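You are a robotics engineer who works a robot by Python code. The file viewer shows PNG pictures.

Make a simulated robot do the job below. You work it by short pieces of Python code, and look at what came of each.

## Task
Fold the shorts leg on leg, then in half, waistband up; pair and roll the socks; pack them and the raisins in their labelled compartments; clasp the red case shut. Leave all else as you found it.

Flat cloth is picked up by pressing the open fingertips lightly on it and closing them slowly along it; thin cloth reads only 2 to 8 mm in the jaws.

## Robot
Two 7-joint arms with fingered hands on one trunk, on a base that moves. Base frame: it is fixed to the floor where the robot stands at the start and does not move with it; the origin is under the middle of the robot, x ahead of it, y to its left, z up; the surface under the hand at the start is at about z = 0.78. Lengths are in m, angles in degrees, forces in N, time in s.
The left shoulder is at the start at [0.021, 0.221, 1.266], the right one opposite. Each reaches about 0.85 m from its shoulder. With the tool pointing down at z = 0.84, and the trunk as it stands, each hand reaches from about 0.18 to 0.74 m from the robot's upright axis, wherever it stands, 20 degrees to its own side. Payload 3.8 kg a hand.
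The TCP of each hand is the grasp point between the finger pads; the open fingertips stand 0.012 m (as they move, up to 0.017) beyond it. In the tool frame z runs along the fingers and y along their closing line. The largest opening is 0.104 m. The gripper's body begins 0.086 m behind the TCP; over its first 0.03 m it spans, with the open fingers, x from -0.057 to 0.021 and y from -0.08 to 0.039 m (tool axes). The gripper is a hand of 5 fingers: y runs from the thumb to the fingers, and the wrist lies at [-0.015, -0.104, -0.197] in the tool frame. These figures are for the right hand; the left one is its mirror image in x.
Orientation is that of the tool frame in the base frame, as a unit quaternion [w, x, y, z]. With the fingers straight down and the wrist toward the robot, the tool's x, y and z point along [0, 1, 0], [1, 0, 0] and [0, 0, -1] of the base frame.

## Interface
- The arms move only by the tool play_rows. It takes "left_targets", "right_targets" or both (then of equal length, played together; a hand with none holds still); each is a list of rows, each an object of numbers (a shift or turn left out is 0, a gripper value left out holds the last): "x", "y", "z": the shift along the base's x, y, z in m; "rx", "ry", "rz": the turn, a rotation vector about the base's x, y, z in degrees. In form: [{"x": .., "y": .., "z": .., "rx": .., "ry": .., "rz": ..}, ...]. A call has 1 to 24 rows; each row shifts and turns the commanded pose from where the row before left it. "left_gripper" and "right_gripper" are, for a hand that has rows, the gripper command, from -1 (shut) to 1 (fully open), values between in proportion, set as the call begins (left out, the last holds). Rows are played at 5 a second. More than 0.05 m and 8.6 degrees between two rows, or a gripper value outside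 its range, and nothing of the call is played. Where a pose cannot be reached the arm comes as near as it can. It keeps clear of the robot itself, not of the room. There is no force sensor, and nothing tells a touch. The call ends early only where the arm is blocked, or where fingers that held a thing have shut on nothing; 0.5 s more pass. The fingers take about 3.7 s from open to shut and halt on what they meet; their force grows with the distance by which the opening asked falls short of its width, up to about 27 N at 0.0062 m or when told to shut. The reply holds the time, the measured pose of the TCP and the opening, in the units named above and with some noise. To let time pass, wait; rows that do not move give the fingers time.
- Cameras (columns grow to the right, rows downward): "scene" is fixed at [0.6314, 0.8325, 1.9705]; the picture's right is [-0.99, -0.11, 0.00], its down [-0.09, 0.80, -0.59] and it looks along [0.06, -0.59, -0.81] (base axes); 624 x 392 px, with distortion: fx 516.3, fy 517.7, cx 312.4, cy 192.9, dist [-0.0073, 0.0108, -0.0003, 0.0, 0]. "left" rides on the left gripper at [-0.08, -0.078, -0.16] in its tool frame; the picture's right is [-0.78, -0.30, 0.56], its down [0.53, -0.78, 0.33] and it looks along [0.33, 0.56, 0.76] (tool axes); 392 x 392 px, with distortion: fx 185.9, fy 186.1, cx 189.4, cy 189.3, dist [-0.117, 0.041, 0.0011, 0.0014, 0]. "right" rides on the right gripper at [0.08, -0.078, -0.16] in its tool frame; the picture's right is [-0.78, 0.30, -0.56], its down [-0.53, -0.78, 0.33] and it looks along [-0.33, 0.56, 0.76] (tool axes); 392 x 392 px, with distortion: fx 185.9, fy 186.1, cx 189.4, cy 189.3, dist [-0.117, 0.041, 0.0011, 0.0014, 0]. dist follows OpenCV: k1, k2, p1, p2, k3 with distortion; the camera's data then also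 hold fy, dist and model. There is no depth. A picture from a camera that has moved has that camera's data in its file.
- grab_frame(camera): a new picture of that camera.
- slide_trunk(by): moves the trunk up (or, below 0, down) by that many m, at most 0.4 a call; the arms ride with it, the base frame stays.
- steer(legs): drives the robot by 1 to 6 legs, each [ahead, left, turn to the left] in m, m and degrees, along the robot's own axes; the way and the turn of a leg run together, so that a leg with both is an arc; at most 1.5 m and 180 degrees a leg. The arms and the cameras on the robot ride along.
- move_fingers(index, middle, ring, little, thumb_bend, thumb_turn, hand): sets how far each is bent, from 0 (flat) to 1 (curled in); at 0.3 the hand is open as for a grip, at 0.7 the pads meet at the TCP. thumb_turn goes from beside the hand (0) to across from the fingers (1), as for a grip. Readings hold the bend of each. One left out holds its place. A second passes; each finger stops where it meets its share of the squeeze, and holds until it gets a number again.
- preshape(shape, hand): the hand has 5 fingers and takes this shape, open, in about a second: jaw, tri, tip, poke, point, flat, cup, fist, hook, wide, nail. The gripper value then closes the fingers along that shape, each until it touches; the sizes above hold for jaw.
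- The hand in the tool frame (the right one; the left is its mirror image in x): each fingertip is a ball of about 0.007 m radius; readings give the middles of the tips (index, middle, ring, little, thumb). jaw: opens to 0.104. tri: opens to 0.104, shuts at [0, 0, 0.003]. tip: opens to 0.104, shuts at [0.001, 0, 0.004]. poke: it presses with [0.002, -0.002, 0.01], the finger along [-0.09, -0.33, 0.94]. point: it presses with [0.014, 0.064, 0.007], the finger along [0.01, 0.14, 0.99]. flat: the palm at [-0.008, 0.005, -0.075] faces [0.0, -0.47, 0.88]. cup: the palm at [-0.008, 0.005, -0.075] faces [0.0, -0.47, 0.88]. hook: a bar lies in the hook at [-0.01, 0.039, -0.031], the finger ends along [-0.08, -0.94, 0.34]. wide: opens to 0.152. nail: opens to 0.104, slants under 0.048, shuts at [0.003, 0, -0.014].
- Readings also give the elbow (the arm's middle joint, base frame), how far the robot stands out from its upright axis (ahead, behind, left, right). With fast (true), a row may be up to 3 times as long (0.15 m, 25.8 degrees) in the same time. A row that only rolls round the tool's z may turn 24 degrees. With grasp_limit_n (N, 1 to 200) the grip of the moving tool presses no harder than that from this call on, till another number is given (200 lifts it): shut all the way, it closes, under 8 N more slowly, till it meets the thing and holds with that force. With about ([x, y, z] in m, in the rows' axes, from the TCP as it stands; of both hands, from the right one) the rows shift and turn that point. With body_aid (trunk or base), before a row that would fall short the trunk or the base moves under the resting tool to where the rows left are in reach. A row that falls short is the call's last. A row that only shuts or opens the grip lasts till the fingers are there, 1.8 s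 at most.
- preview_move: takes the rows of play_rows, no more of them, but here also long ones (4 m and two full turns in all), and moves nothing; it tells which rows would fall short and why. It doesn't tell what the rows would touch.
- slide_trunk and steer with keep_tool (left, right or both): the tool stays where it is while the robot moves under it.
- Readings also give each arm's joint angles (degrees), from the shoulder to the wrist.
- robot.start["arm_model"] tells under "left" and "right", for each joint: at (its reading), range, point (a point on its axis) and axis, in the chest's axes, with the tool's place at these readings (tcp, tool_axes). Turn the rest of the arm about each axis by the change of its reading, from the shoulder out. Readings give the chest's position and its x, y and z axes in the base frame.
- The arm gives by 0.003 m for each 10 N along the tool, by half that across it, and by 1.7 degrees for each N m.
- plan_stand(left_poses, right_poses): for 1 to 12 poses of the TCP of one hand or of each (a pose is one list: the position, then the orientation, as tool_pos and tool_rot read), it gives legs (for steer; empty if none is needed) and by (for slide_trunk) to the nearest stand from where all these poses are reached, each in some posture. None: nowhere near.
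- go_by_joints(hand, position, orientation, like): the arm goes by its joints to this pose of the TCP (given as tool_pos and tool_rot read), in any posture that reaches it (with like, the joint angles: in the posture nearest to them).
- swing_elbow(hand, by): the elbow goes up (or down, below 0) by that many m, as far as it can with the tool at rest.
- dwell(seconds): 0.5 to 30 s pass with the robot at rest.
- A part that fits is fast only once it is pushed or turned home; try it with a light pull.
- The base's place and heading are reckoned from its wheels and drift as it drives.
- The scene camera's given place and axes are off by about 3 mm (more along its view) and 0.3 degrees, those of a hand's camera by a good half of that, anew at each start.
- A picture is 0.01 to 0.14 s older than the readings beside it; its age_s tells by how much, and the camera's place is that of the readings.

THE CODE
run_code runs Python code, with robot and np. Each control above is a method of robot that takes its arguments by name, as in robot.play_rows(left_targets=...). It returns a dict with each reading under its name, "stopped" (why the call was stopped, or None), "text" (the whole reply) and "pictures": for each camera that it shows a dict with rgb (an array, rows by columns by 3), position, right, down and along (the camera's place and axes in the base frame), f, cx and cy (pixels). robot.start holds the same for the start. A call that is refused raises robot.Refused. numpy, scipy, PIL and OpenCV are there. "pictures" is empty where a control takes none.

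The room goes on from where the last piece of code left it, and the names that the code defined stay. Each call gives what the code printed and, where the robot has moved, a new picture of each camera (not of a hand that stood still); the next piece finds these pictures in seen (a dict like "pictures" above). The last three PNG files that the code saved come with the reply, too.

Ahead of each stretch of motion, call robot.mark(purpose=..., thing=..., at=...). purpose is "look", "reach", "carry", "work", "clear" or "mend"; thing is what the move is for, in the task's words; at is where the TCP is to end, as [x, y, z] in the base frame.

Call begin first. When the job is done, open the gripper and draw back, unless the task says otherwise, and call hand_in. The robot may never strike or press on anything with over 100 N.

Request:
begin()

```text
The code runs in /workdir/runs/start0.
time_s: 0.0
left_tool_pos: [0.3202, 0.3423, 0.9842]
left_tool_rot: [0.001, 0.706, 0.708, 0.004]
left_width: 0.1037
left_shape: jaw
left_bend: [0.3, 0.3, 0.3, 0.3, 0.3, 0.97]
left_fingertips: [[-0.0059, 0.0573, 0.0035], [0.0108, 0.0583, 0.0038], [0.0276, 0.0593, -0.0006], [0.0426, 0.057, -0.019], [-0.001, -0.0595, 0.0015]]
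left_joint angles: [-26.4, 26.5, 31.5, 143.9, 39.3, -83.8, 4.9]
left_elbow: [-0.0778, 0.365, 1.0299]
right_tool_pos: [0.5484, 0.0334, 0.9224]
right_tool_rot: [-0.002, 0.707, 0.708, -0.004]
right_width: 0.1037
right_shape: jaw
right_bend: [0.3, 0.3, 0.3, 0.3, 0.3, 0.97]
right_fingertips: [[0.0068, 0.0577, 0.0031], [-0.0107, 0.059, 0.0046], [-0.0281, 0.0593, 0.0], [-0.0435, 0.0568, -0.0193], [0.0, -0.0591, 0.002]]
right_joint angles: [43.3, 4.3, -50.0, 81.6, 6.2, -81.4, 48.7]
right_elbow: [0.228, -0.2201, 1.0579]
trunk travel left (down, up): [-0.338, 0.118]
robot x, y, heading: [-0.0025, -0.001, 0.0]
stands out: [0.63, 0.32, 0.43, 0.3]
chest position: [-0.0187, 0.0001, 1.2674]
chest axes: [[0.9993, 0.0, -0.0385], [0.0, 1.0, -0.0001], [0.0385, 0.0001, 0.9993]]
at 0 s; pictures: scene, right, left
```

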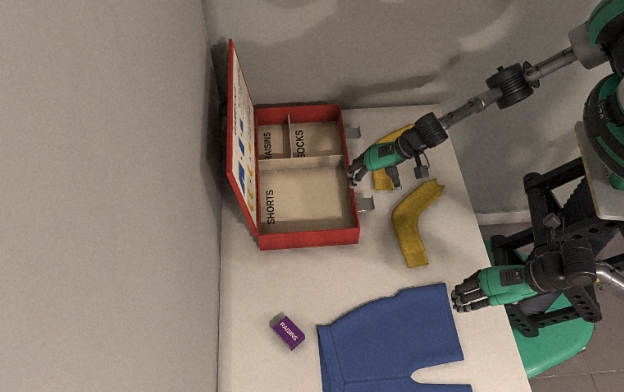

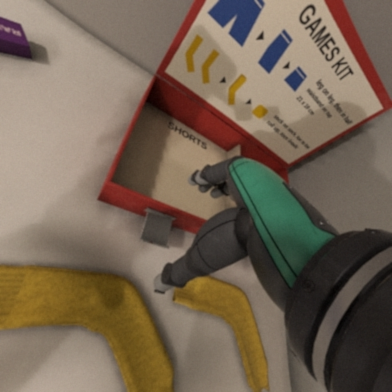

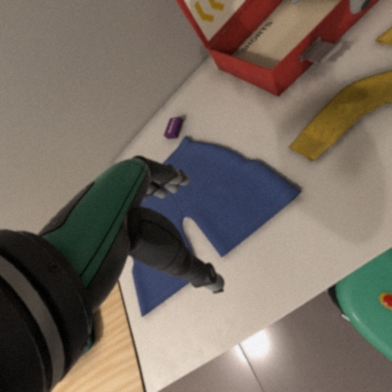

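```python
import cv2, numpy as np
from PIL import Image
print(robot.start.keys())
P=robot.start['pictures']
for k,v in P.items():
    print(k,{a:(b if a!='rgb' else b.shape) for a,b in v.items()})
def up(img,name,s=3,box=None):
    if box: img=img[box[1]:box[3],box[0]:box[2]]
    Image.fromarray(img).resize((int(img.shape[1]*s),int(img.shape[0]*s)),Image.LANCZOS).save(name)
up(P['scene']['rgb'],'a.png',2.5)
up(P['right']['rgb'],'b.png',5,(150,0,392,180))
up(P['left']['rgb'],'c.png',3)
print(robot.start['arm_model'])
print([m for m in dir(robot) if not m.startswith('_')])
```

```text
dict_keys(['stopped', 'text', 'time_s', 'left_tool_pos', 'left_tool_rot', 'left_width', 'left_shape', 'left_bend', 'left_fingertips', 'left_joint angles', 'left_elbow', 'right_tool_pos', 'right_tool_rot', 'right_width', 'right_shape', 'right_bend', 'right_fingertips', 'right_joint angles', 'right_elbow', 'trunk travel left (down, up)', 'robot x, y, heading', 'stands out', 'chest position', 'chest axes', 'pictures', 'arm_model'])
scene {'position': array([0.6314, 0.8325, 1.9705]), 'right': array([-0.9944, -0.1054,  0.    ]), 'down': array([-0.0852,  0.804 , -0.5885]), 'along': array([ 0.062 , -0.5852, -0.8085]), 'f': 516.3, 'cx': 312.4, 'cy': 192.9, 'fy': 517.7, 'dist': array([-0.0073,  0.0108, -0.0003,  0.    ,  0.    ]), 'model': 'radial', 'age_s': 0.028, 'rgb': (392, 624, 3)}
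right {'position': array([0.4718, 0.1136, 1.0828]), 'right': array([ 0.3024, -0.7739,  0.5565]), 'down': array([-0.7788, -0.5372, -0.3237]), 'along': array([ 0.5495, -0.3355, -0.7652]), 'f': 185.9, 'cx': 189.4, 'cy': 189.3, 'fy': 186.1, 'dist': array([-0.117 ,  0.041 ,  0.0011,  0.0014,  0.    ]), 'model': 'radial', 'age_s': 0.029, 'rgb': (392, 392, 3)}
left {'position': array([0.2417, 0.2612, 1.1433]), 'right': array([-0.2912, -0.7745, -0.5617]), 'down': array([-0.7754,  0.5349, -0.3356]), 'along': array([ 0.5604,  0.3378, -0.7562]), 'f': 185.9, 'cx': 189.4, 'cy': 189.3, 'fy': 186.1, 'dist': array([-0.117 ,  0.041 ,  0.0011,  0.0014,  0.    ]), 'model': 'radial', 'age_s': 0.029, 'rgb': (392, 392, 3)}
{'left': {'at': [-26.36, 26.47, 31.52, 143.9, 39.29, -83.82, 4.85], 'range': [[-66.0, 170.0], [-23.0, 147.0], [-147.0, 147.0], [2.0, 144.0], [-164.0, 164.0], [-115.0, 115.0], [-172.0, 172.0]], 'point': [[0.0398, 0.152, 0.0003], [0.0398, 0.221, 0.0003], [0.005, 0.26, -0.07], [-0.0505, 0.365, -0.239], [0.0506, 0.3751, -0.1995], [0.2362, 0.3562, -0.0772], [0.2712, 0.3564, -0.1196]], 'axis': [[0.0, -1.0, -0.0001], [0.8961, 0.0, -0.4439], [0.3973, -0.4458, 0.8021], [0.2998, -0.7631, -0.5726], [-0.832, 0.0845, -0.5482], [-0.0635, -0.9963, -0.0572], [-0.6374, -0.0036, 0.7705]], 'slides': [False, False, False, False, False, False, False], 'tcp': [0.3495, 0.3421, -0.2695], 'tool_axes': [[-0.0017, 1.0, 0.0033], [0.999, 0.0015, 0.0454], [0.0454, 0.0034, -0.999]]}, 'right': {'at': [43.26, 4.25, -50.02, 81.56, 6.24, -81.38, 48.72], 'range': [[-66.0, 170.0], [-23.0, 147.0], [-147.0, 147.0], [2.0, 144.0], [-164.0, 164.0], [-115.0, 115.0], [-172.0, 172.0]], 'point': [[0.0398, -0.1522, 0.0002], [0.0398, -0.2212, 0.0002], [0.0997, -0.2277, -0.0634], [0.2544, -0.2202, -0.2], [0.3354, -0.1475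, -0.1927], [0.4695, 0.0186, -0.1285], [0.5039, 0.0185, -0.1714]], 'axis': [[0.0, -1.0, -0.0001], [-0.7281, 0.0001, -0.6854], [0.6835, -0.0741, -0.7261], [0.5253, -0.6408, 0.5599], [0.6016, 0.745, 0.2881], [0.5876, -0.6571, 0.4722], [0.6252, -0.0018, -0.7805]], 'slides': [False, False, False, False, False, False, False], 'tcp': [0.5798, 0.0331, -0.3226], 'tool_axes': [[-0.0017, 1.0, -0.0036], [0.9996, 0.0018, 0.0296], [0.0296, -0.0035, -0.9996]]}}
['Refused', 'start']
at 0 s; pictures: a.png, b.png, c.png
```

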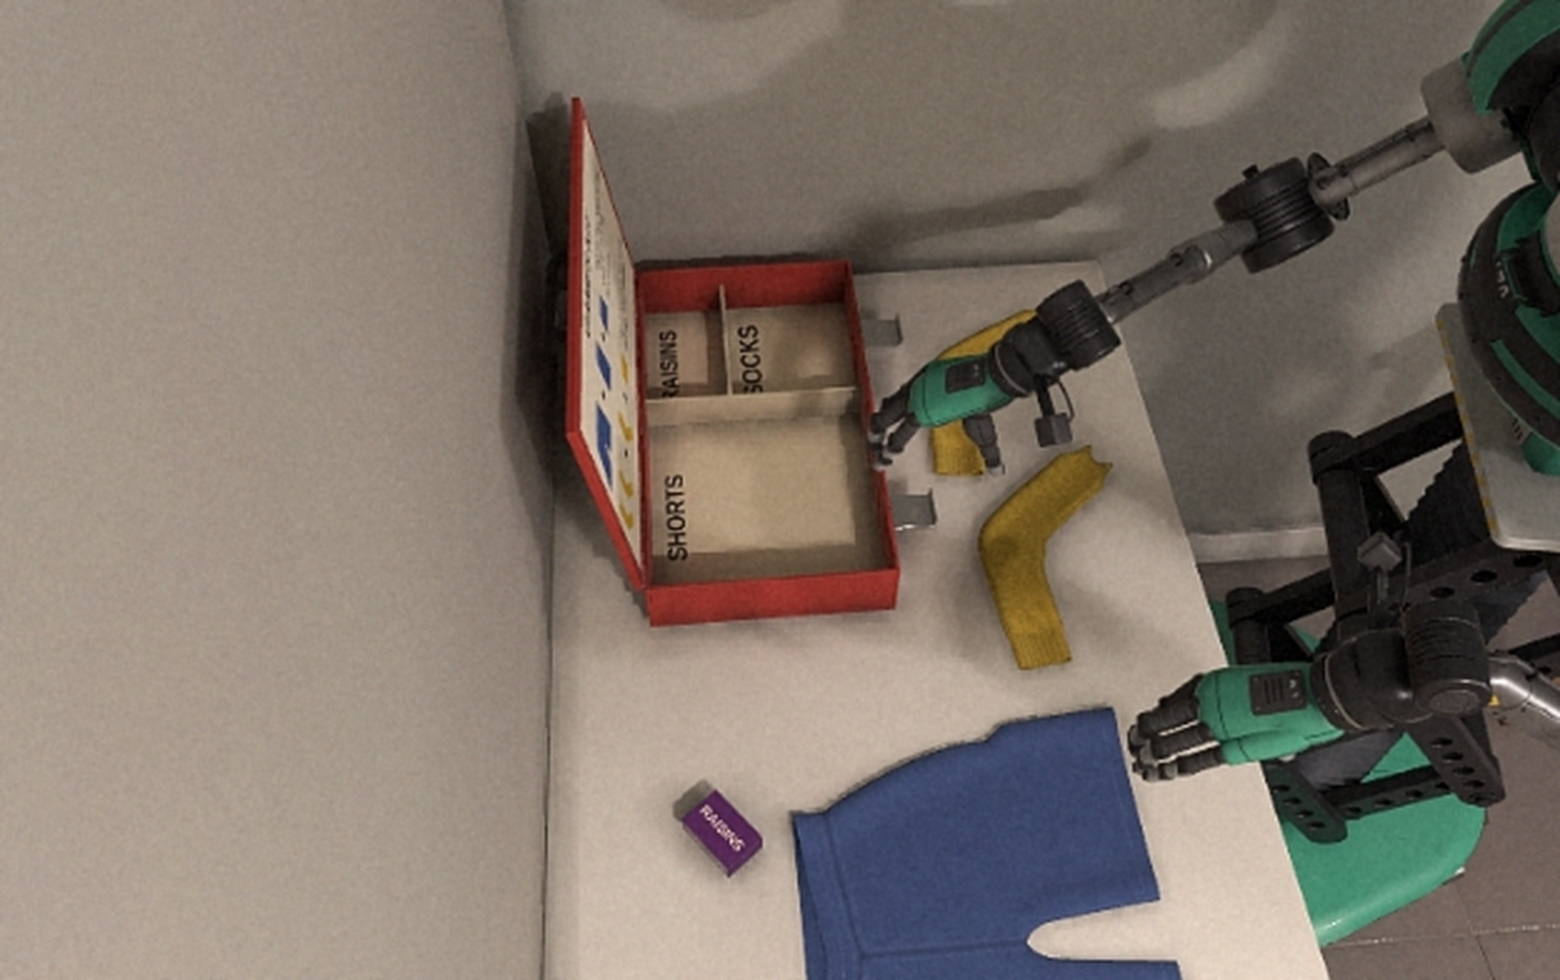

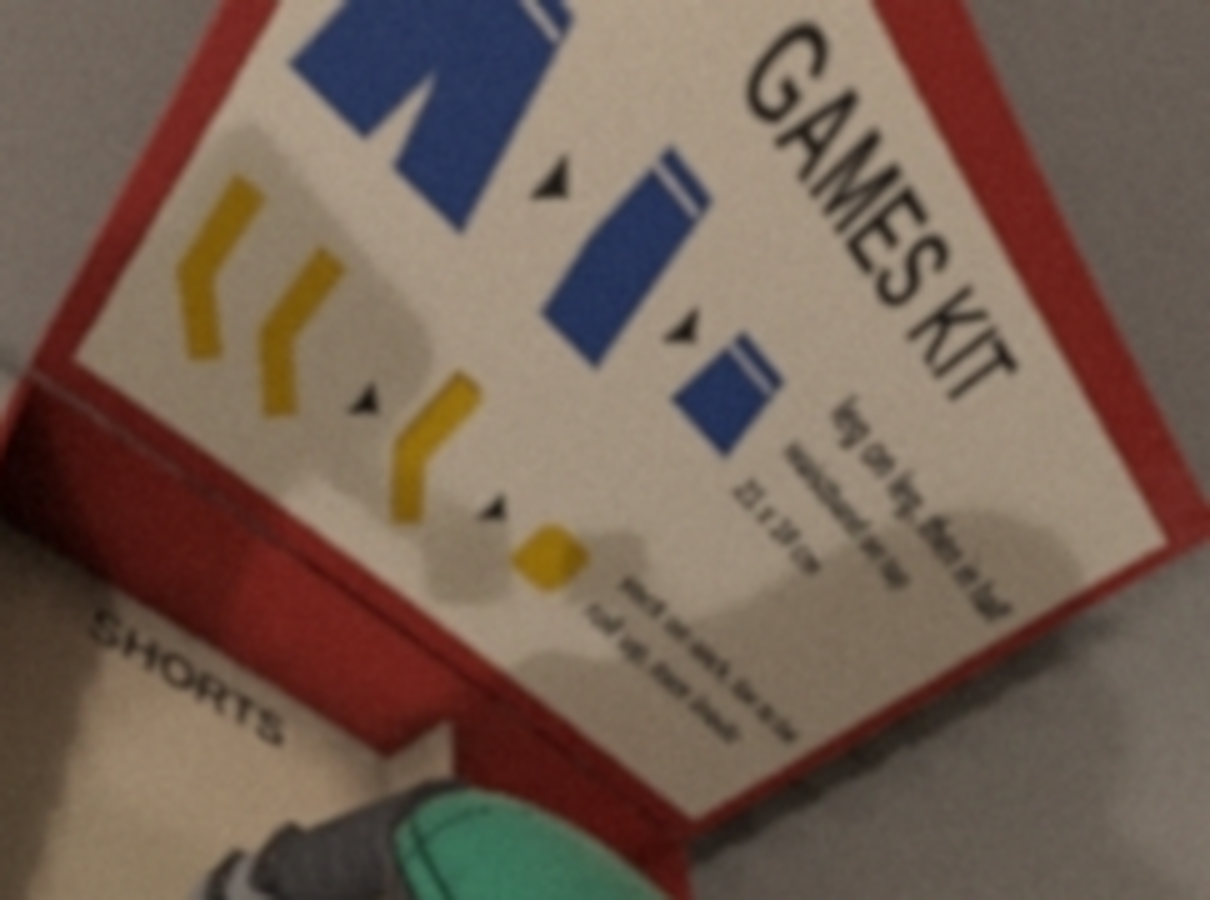

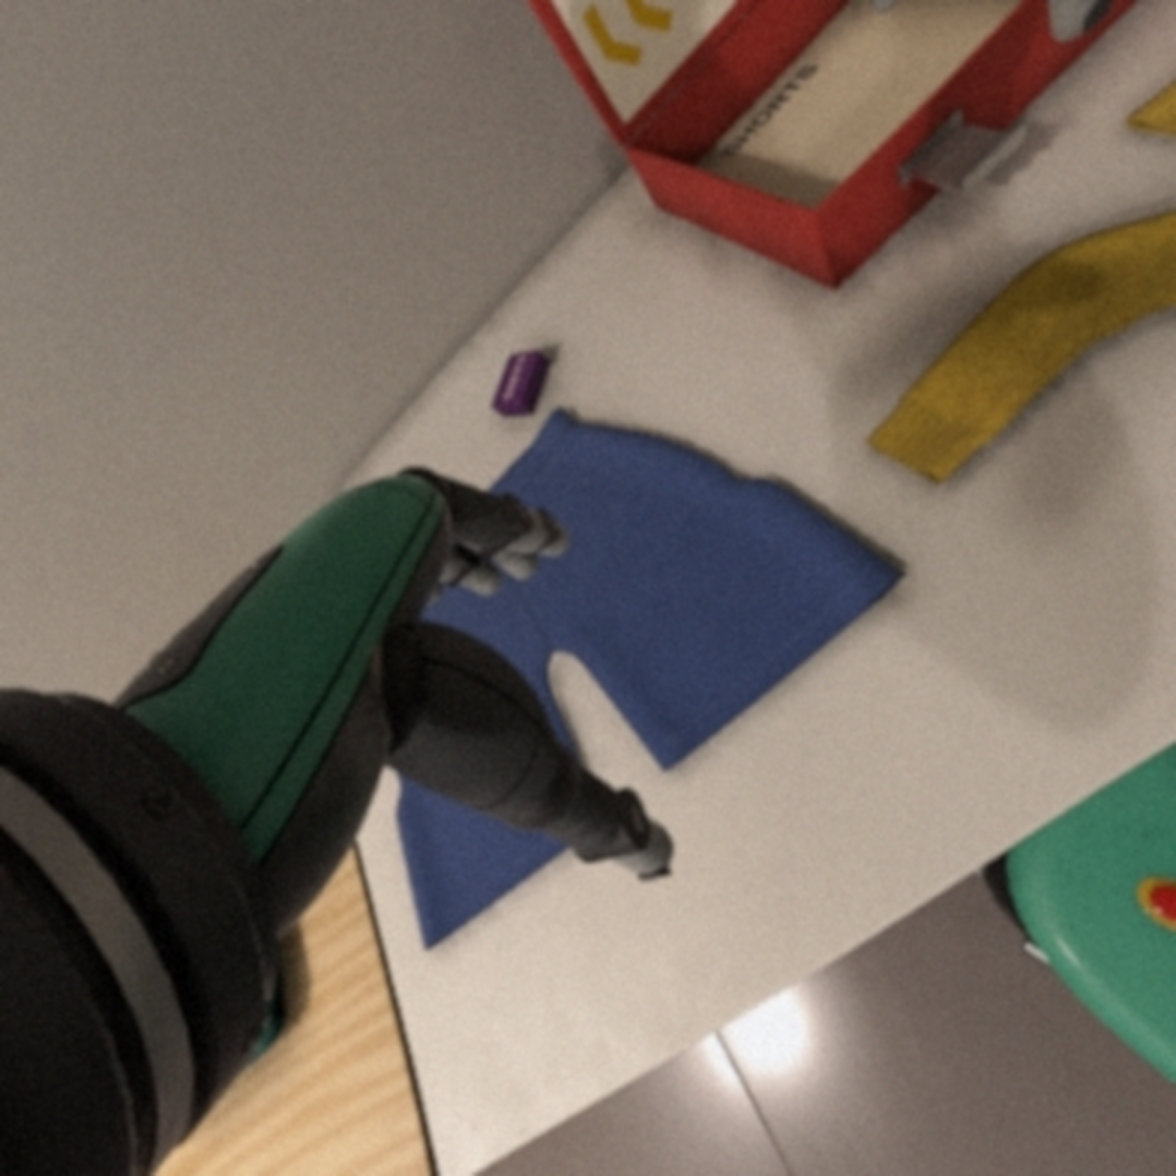

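```python
from scipy.spatial.transform import Rotation as Rot
def Kof(c): return np.array([[c['f'],0,c['cx']],[0,c.get('fy',c['f']),c['cy']],[0,0,1.]])
def Rof(c): return np.array([c['right'],c['down'],c['along']])
def ray(c,uv):
    uv=np.array(uv,float).reshape(-1,1,2)
    n=cv2.undistortPointsIter(uv,Kof(c),np.array(c['dist'],float),None,None,(3,100,1e-9)).reshape(-1,2)
    d=np.c_[n,np.ones(len(n))]@Rof(c)
    return d/np.linalg.norm(d,axis=1,keepdims=True)
def onz(c,uv,z=0.78):
    d=ray(c,uv); p=np.array(c['position'])
    r=p+d*((z-p[2])/d[:,2:3])
    return r if len(r)>1 else r[0]
def proj(c,X):
    X=np.array(X,float).reshape(-1,3)
    q=(X-c['position'])@Rof(c).T
    x=q[:,0]/q[:,2]; y=q[:,1]/q[:,2]; k1,k2,p1,p2,k3=c['dist']
    r2=x*x+y*y; f=1+k1*r2+k2*r2*r2+k3*r2**3
    xd=x*f+2*p1*x*y+p2*(r2+2*x*x); yd=y*f+p1*(r2+2*y*y)+2*p2*x*y
    uv=np.c_[c['f']*xd+c['cx'],c.get('fy',c['f'])*yd+c['cy']]
    uv[(q[:,2]<=0.01)|(r2>4)]=-1000
    return uv
def tri(*obs):
    A=np.zeros((3,3));b=np.zeros(3);L=[]
    for c,uv in obs:
        d=ray(c,uv)[0];M=np.eye(3)-np.outer(d,d);A+=M;b+=M@c['position'];L.append((M,c['position']))
    X=np.linalg.solve(A,b)
    return X.round(4),[round(float(np.linalg.norm(M@(X-p))),4) for M,p in L]
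def avg(cam,n=6):
    fr=[robot.grab_frame(camera=cam) for i in range(n)]
    fr=[f['pictures'][cam] for f in fr]
    c=dict(fr[-1]); c['rgb']=np.mean([f['rgb'].astype(float) for f in fr],0).round().astype(np.uint8)
    for k in ['position','right','down','along']: c[k]=np.mean([f[k] for f in fr],0)
    return c
def top(c,name,xr=(0.2,0.95),yr=(-0.45,0.85),z=0.78,res=0.001,grid=0.05,pts=None):
    # picture up = +x, picture left = +y
    xs=np.arange(xr[1],xr[0],-res); ys=np.arange(yr[1],yr[0],-res)
    X,Y=np.meshgrid(xs,ys,indexing='ij')
    uv=proj(c,np.c_[X.ravel(),Y.ravel(),np.full(X.size,z)]).reshape(X.shape+(2,)).astype(np.float32)
    im=cv2.remap(c['rgb'],uv[...,0],uv[...,1],cv2.INTER_CUBIC)
    im=np.ascontiguousarray(im)
    if grid:
        ov=im.copy()
        for x in np.arange(np.ceil(xr[0]/grid)*grid,xr[1],grid):
            r=int(round((xr[1]-x)/res)); cv2.line(ov,(0,r),(im.shape[1],r),(0,255,255),1)
        for y in np.arange(np.ceil(yr[0]/grid)*grid,yr[1],grid):
            r=int(round((yr[1]-y)/res)); cv2.line(ov,(r,0),(r,im.shape[0]),(0,255,255),1)
        im=cv2.addWeighted(im,0.75,ov,0.25,0)
        for x in np.arange(np.ceil(xr[0]/grid)*grid,xr[1],grid):
            r=int(round((xr[1]-x)/res)); cv2.putText(im,'%.2f'%x,(2,r-2),0,0.4,(255,255,255),1)
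        for y in np.arange(np.ceil(yr[0]/grid)*grid,yr[1],grid):
            r=int(round((yr[1]-y)/res)); cv2.putText(im,'%.2f'%y,(r+1,12),0,0.4,(255,255,255),1)
    if pts is not None:
        for p in pts: cv2.circle(im,(int(round((yr[1]-p[1])/res)),int(round((xr[1]-p[0])/res))),3,(255,0,0),-1)
    if name: Image.fromarray(im).save(name)
    return im
S0=avg('scene');L0=avg('left');R0=avg('right',12)
top(S0,'a.png');top(L0,'b.png',yr=(-0.3,1.0));top(R0,'c.png')
r=robot.grab_frame(camera='scene');print(r.keys(), r.get('time_s'))
```

```text
dict_keys(['stopped', 'text', 'taken', 'pictures']) None
at 0 s; pictures: a.png, b.png, c.png
```

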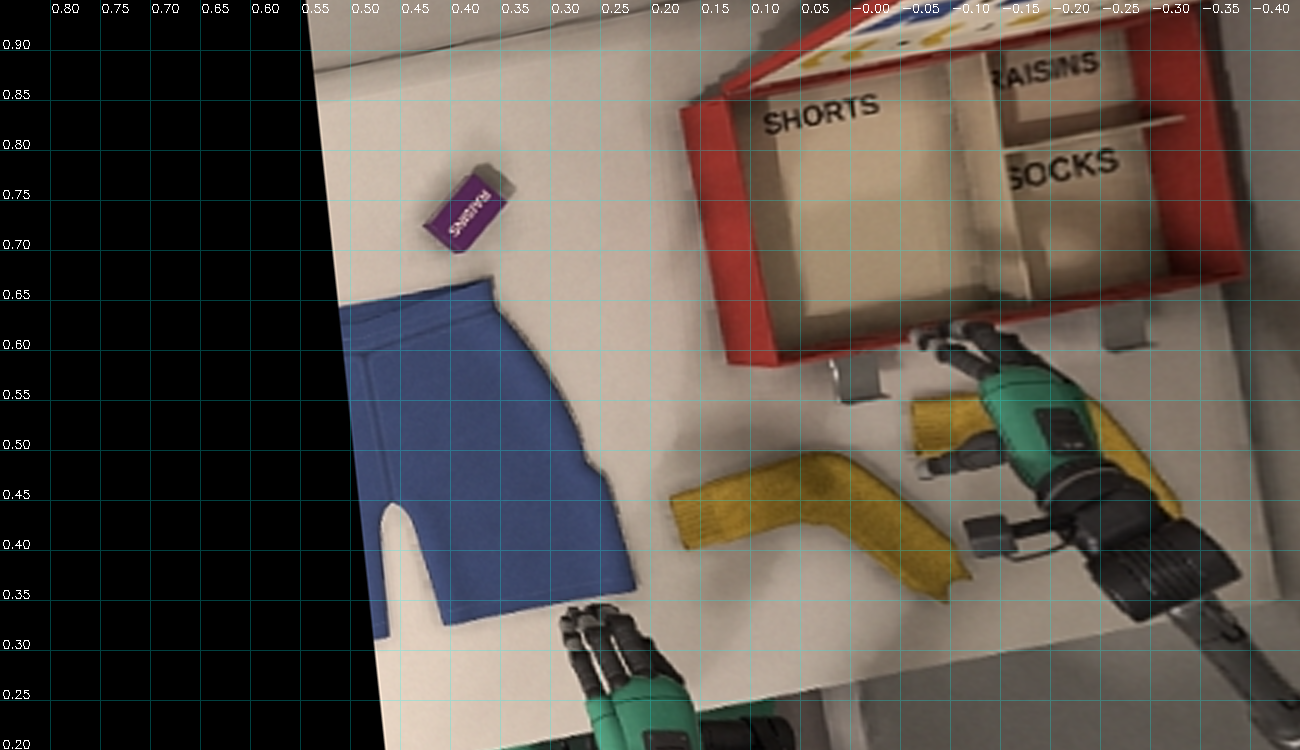

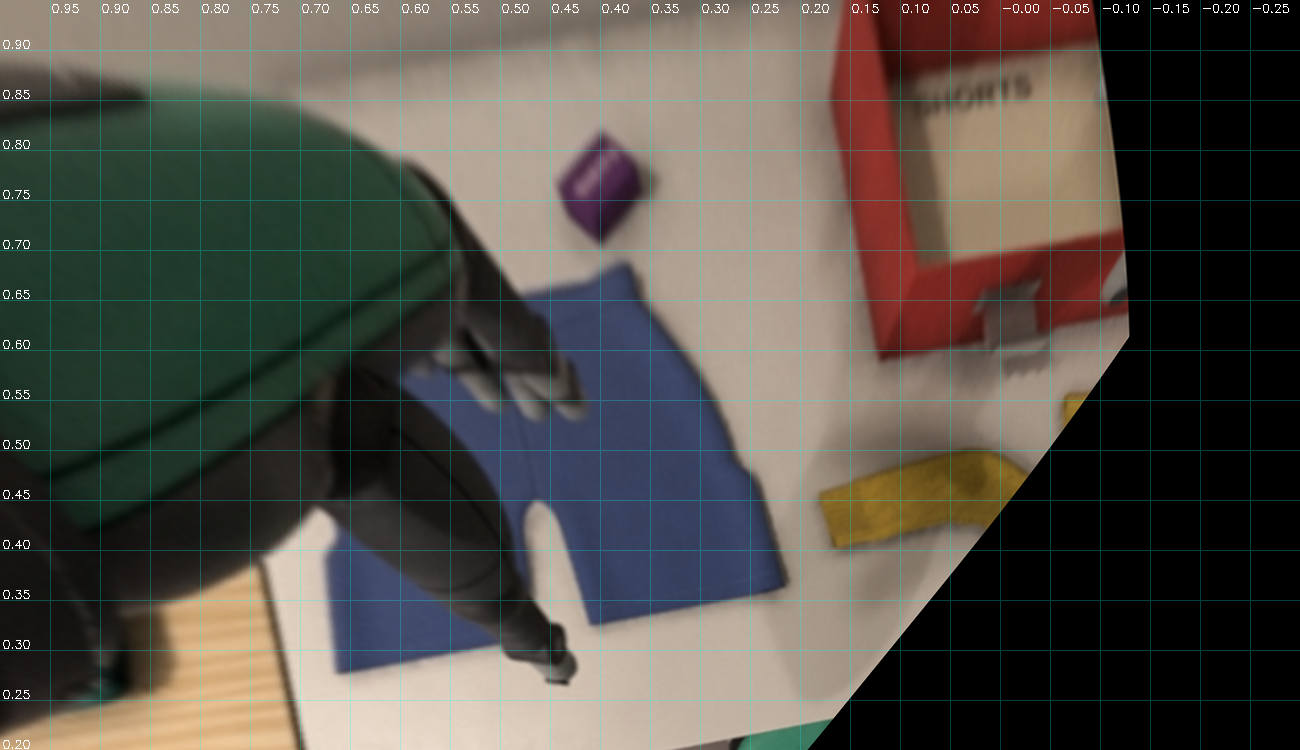

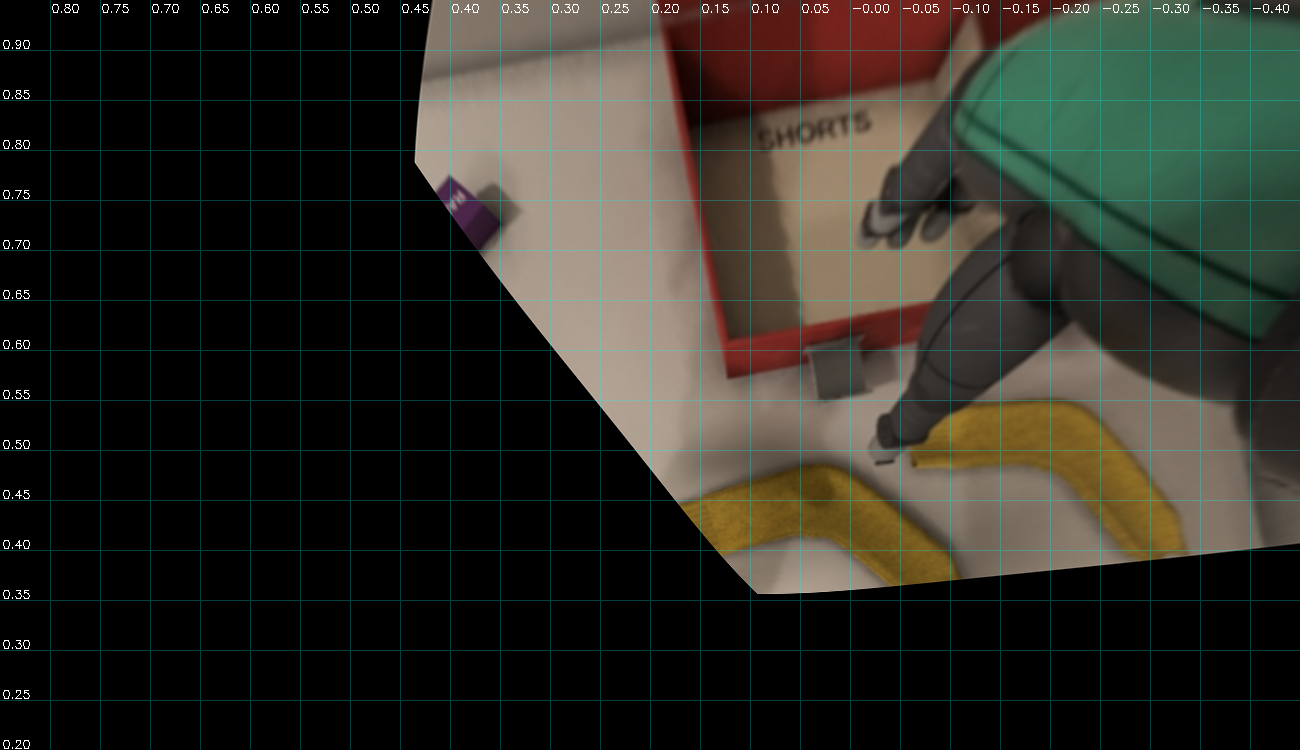

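```python
def zoom(c,name,box,s=6,step=10):
    img=c['rgb'][box[1]:box[3],box[0]:box[2]]
    im=np.ascontiguousarray(np.array(Image.fromarray(img).resize((img.shape[1]*s,img.shape[0]*s),Image.BICUBIC)))
    for u in range(int(np.ceil(box[0]/step))*step,box[2],step):
        x=int((u-box[0]+0.5)*s); cv2.line(im,(x,0),(x,8),(0,255,255),1); cv2.putText(im,str(u),(x-10,20),0,0.35,(0,255,255),1)
    for v in range(int(np.ceil(box[1]/step))*step,box[3],step):
        y=int((v-box[1]+0.5)*s); cv2.line(im,(0,y),(8,y),(0,255,255),1); cv2.putText(im,str(v),(10,y+4),0,0.35,(0,255,255),1)
    if name: Image.fromarray(im).save(name)
    return im
zoom(S0,'a.png',(210,30,460,290),5)
zoom(R0,'b.png',(80,0,392,330),4)
zoom(L0,'c.png',(120,0,392,330),4)
```

```text
at 0 s; pictures: a.png, b.png, c.png
```

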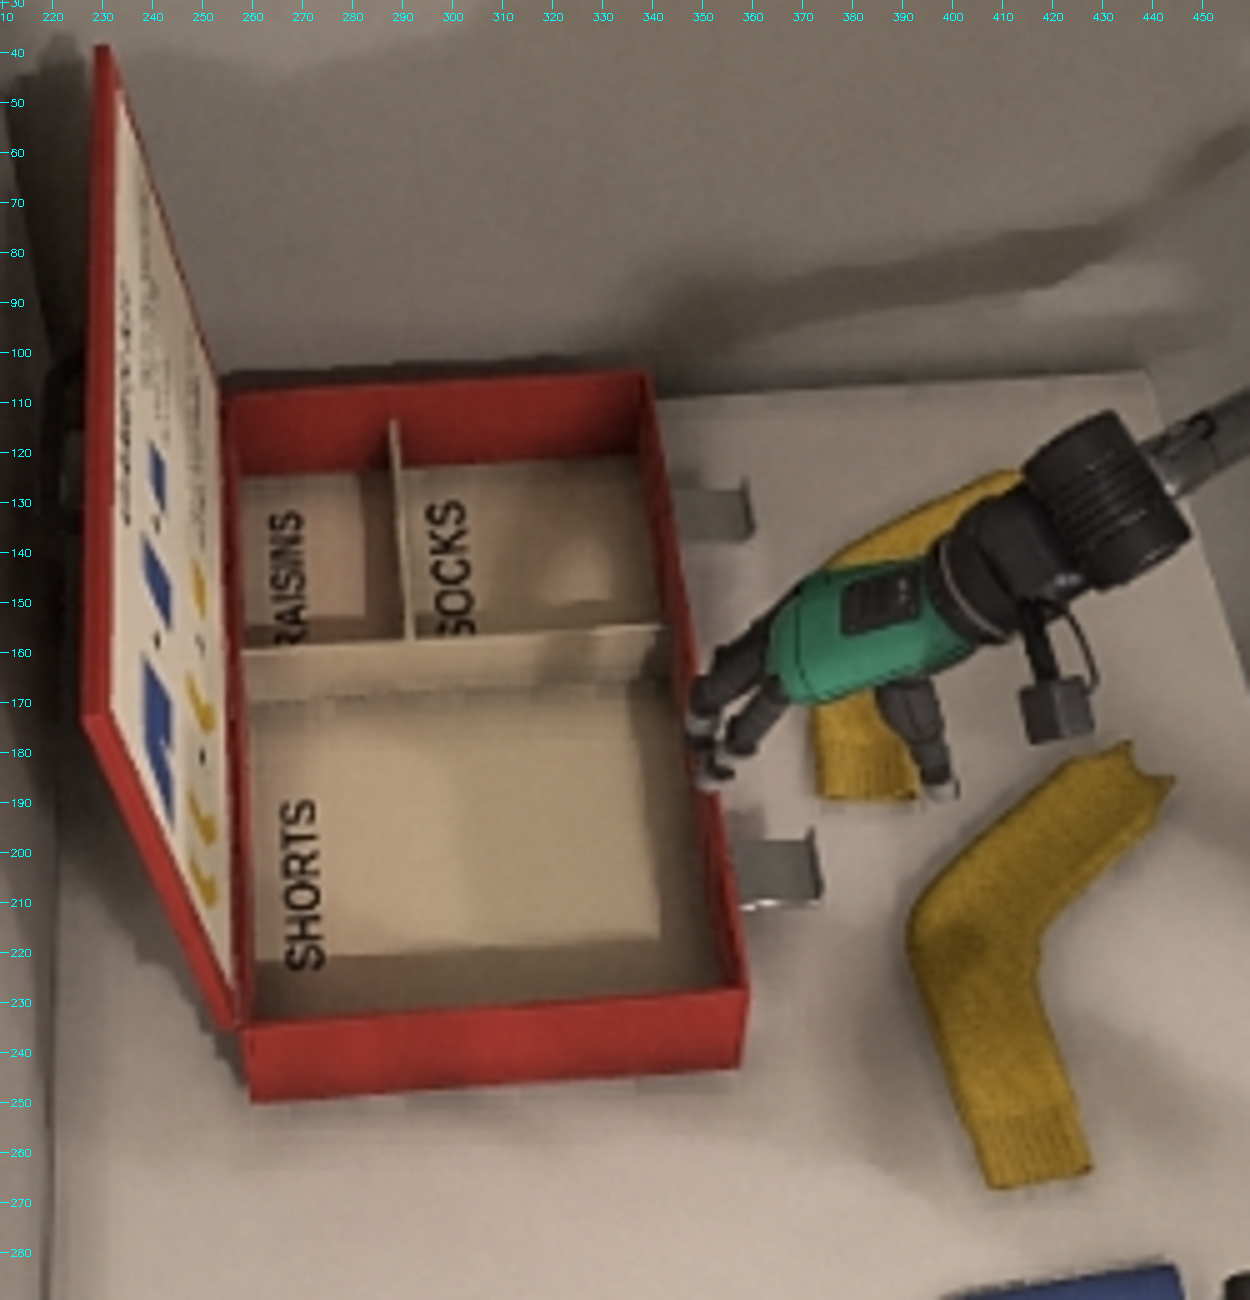

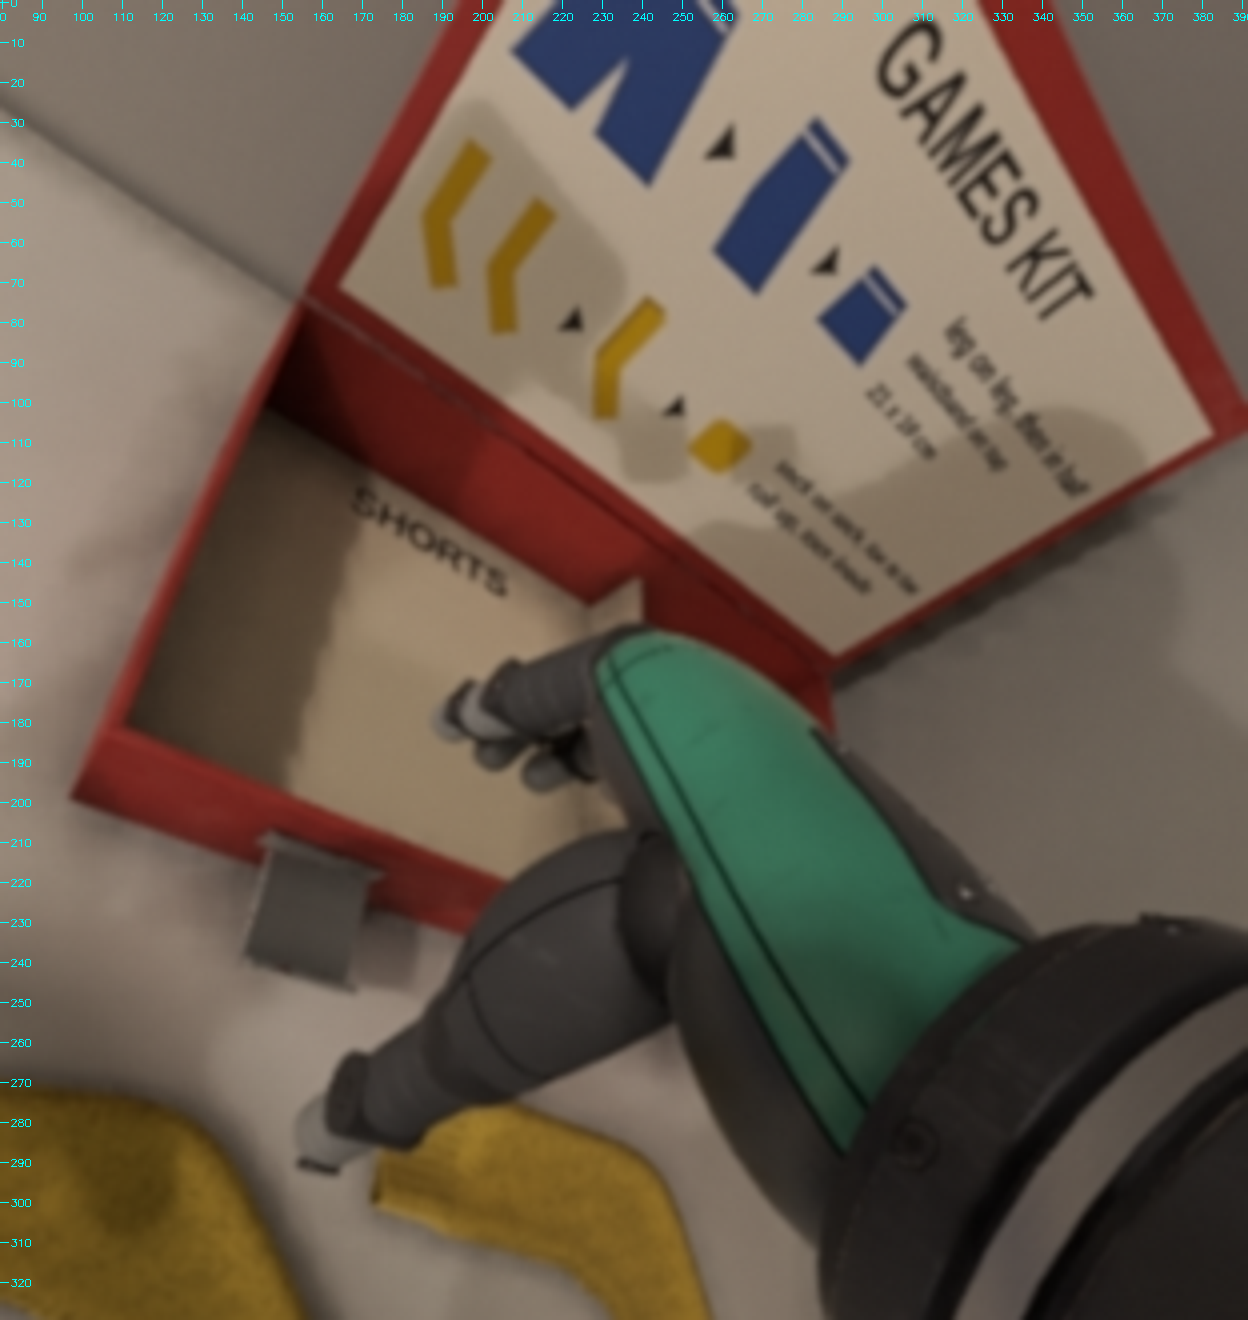

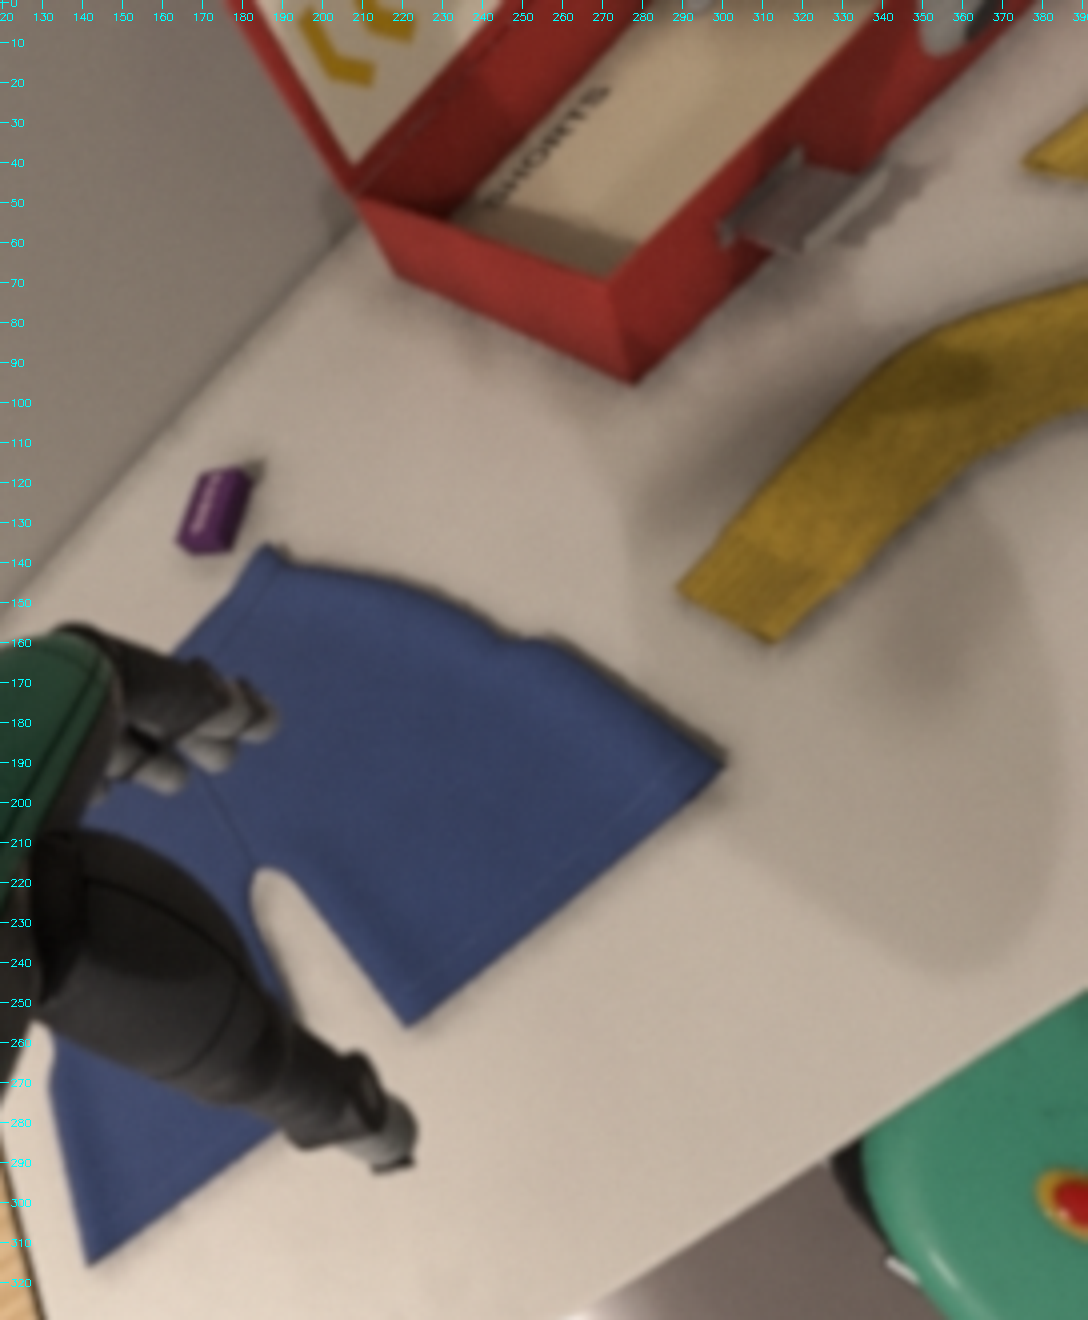

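```python
def zp(box,s,x,y): return (box[0]+x/s-0.5, box[1]+y/s-0.5)
sS=lambda x,y:(S0,zp((210,30),5,x,y)); sR=lambda x,y:(R0,zp((80,0),4,x,y)); sL=lambda x,y:(L0,zp((120,0),4,x,y))
print('FL bottom',tri(sS(741,1068),sR(69,797),sL(636,387)), tri(sS(741,1068),sL(636,387)),tri(sS(741,1068),sR(69,797)))
print('FL top',tri(sS(749,988),sR(108,727),sL(607,285)))
print('BL bottom',tri(sS(250,1104),sL(396,275)))
print('BL top',tri(sS(243,1027),sL(354,198),sR(300,303)))
print('sock cuff',tri(sS(987,1189),sL(676,589)),tri(sS(1094,1169),sL(774,645)))
print('sock2 cuff',tri(sS(819,799),sL(1021,162)),tri(sS(917,799),sR(373,1203)))
print('clasp tip L',tri(sS(824,886),sR(243,956),sL(808,240)))
print('clasp tip R',tri(sS(813,828),sR(357,992),sL(888,166)))
print('card BL',tri(sS(234,995),sR(338,288),sL(354,167)))
print('card TR',tri(sS(119,88),sR(1216,435)))
print('card BR',tri(sS(218,400),sR(835,657)))
for z in (0.78,0.85): print(z,onz(S0,[zp((210,30),5,*p) for p in [(647,371),(222,393),(749,988),(243,1027),(243,652),(660,627),(394,420),(410,640)]],z).round(3))
print(onz(S0,[(439,103.5),(342,109),(531,391),(218,391),(220,200)],0.78).round(3))
```

```text
FL bottom (array([0.5802, 0.123 , 0.7823]), [0.0052, 0.0085, 0.0043]) (array([0.5855, 0.1222, 0.782 ]), [0.001, 0.001]) (array([0.5802, 0.1208, 0.7715]), [0.0058, 0.0058])
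FL top (array([0.5814, 0.1219, 0.8562]), [0.0056, 0.0084, 0.0035])
BL bottom (array([0.841 , 0.1734, 0.787 ]), [0.0017, 0.0017])
BL top (array([0.8367, 0.1707, 0.8517]), [0.0041, 0.0089, 0.0121])
sock cuff (array([0.4553, 0.1818, 0.782 ]), [0.0001, 0.0001]) (array([0.4004, 0.166 , 0.7842]), [0.0004, 0.0004])
sock2 cuff (array([ 0.5505, -0.0585,  0.7847]), [0.0014, 0.0014]) (array([ 0.4878, -0.0869,  0.747 ]), [0.0046, 0.0046])
clasp tip L (array([0.5435, 0.0432, 0.8363]), [0.0069, 0.0082, 0.0016])
clasp tip R (array([ 5.517e-01, -1.000e-04,  8.329e-01]), [0.0048, 0.0074, 0.0031])
card BL (array([0.8426, 0.1599, 0.8667]), [0.0025, 0.0104, 0.0085])
card TR (array([ 0.9579, -0.2556,  1.0908]), [0.0006, 0.0006])
card BR (array([ 0.9285, -0.2652,  0.8545]), [0.0008, 0.0008])
0.78 [[ 0.675 -0.395  0.78 ]
 [ 0.947 -0.346  0.78 ]
 [ 0.584  0.072  0.78 ]
 [ 0.853  0.125  0.78 ]
 [ 0.897 -0.133  0.78 ]
 [ 0.65  -0.179  0.78 ]
 [ 0.833 -0.334  0.78 ]
 [ 0.799 -0.153  0.78 ]]
0.85 [[ 0.672 -0.323  0.85 ]
 [ 0.928 -0.277  0.85 ]
 [ 0.586  0.116  0.85 ]
 [ 0.84   0.167  0.85 ]
 [ 0.881 -0.076  0.85 ]
 [ 0.649 -0.119  0.85 ]
 [ 0.821 -0.265  0.85 ]
 [ 0.789 -0.095  0.85 ]]
[[ 0.35  -0.431  0.78 ]
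 [ 0.663 -0.372  0.78 ]
 [ 0.18   0.462  0.78 ]
 [ 0.875  0.536  0.78 ]
 [ 0.98   0.023  0.78 ]]
at 0 s; pictures: none, as the robot has not moved
```

```python
S=dict(S0); S['rgb']=(255*(S0['rgb']/255.)**0.6).astype(np.uint8)
zoom(S,'a.png',(440,0,624,392),3,20)
zoom(L0,'b.png',(0,0,392,392),3,20)
for z in (0.2,0.3,0.4,0.5):
    print(z,onz(S0,[(486,240),(530,378),(560,363),(588,348),(595,325)],z).round(2).tolist(), onz(L0,[(336,287),(345,310),(365,335),(391,355),(388,300)],z).round(2).tolist())
for z in (0.8,0.9,1.0,1.1):
    print(z,onz(S0,[(575,126),(598,217),(623,220)],z).round(3).tolist())
for z in (0.3,0.4,0.5,0.6,0.7):
    print(z,onz(S0,[(531,178),(497,240),(528,330),(594,316)],z).round(3).tolist())
```

```text
0.2 [[0.06, -0.29, 0.2], [-0.04, 0.24, 0.2], [-0.15, 0.18, 0.2], [-0.26, 0.11, 0.2], [-0.3, 0.02, 0.2]] [[0.16, 0.25, 0.2], [0.09, 0.27, 0.2], [0.01, 0.26, 0.2], [-0.03, 0.24, 0.2], [0.08, 0.14, 0.2]]
0.3 [[0.09, -0.23, 0.3], [-0.0, 0.27, 0.3], [-0.11, 0.21, 0.3], [-0.21, 0.15, 0.3], [-0.25, 0.07, 0.3]] [[0.17, 0.25, 0.3], [0.1, 0.27, 0.3], [0.04, 0.26, 0.3], [-0.0, 0.24, 0.3], [0.1, 0.15, 0.3]]
0.4 [[0.12, -0.16, 0.4], [0.03, 0.31, 0.4], [-0.06, 0.25, 0.4], [-0.16, 0.19, 0.4], [-0.2, 0.12, 0.4]] [[0.18, 0.25, 0.4], [0.12, 0.27, 0.4], [0.06, 0.26, 0.4], [0.02, 0.24, 0.4], [0.12, 0.16, 0.4]]
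0.5 [[0.15, -0.1, 0.5], [0.07, 0.34, 0.5], [-0.02, 0.29, 0.5], [-0.11, 0.24, 0.5], [-0.14, 0.16, 0.5]] [[0.18, 0.25, 0.5], [0.14, 0.27, 0.5], [0.09, 0.26, 0.5], [0.05, 0.24, 0.5], [0.13, 0.18, 0.5]]
0.8 [[-0.061, -0.355, 0.8], [-0.059, -0.016, 0.8], [-0.124, -0.013, 0.8]]
0.9 [[-0.002, -0.253, 0.9], [0.0, 0.056, 0.9], [-0.059, 0.059, 0.9]]
1.0 [[0.057, -0.152, 1.0], [0.059, 0.129, 1.0], [0.005, 0.131, 1.0]]
1.1 [[0.116, -0.05, 1.1], [0.118, 0.201, 1.1], [0.07, 0.204, 1.1]]
0.3 [[-0.122, -0.546, 0.3], [0.047, -0.233, 0.3], [-0.02, 0.112, 0.3], [-0.252, 0.038, 0.3]]
0.4 [[-0.077, -0.463, 0.4], [0.082, -0.169, 0.4], [0.019, 0.155, 0.4], [-0.199, 0.085, 0.4]]
0.5 [[-0.032, -0.381, 0.5], [0.117, -0.105, 0.5], [0.058, 0.198, 0.5], [-0.146, 0.133, 0.5]]
0.6 [[0.013, -0.298, 0.6], [0.152, -0.041, 0.6], [0.097, 0.241, 0.6], [-0.093, 0.181, 0.6]]
0.7 [[0.058, -0.216, 0.7], [0.187, 0.022, 0.7], [0.136, 0.285, 0.7], [-0.04, 0.228, 0.7]]
at 0 s; pictures: a.png, b.png
```

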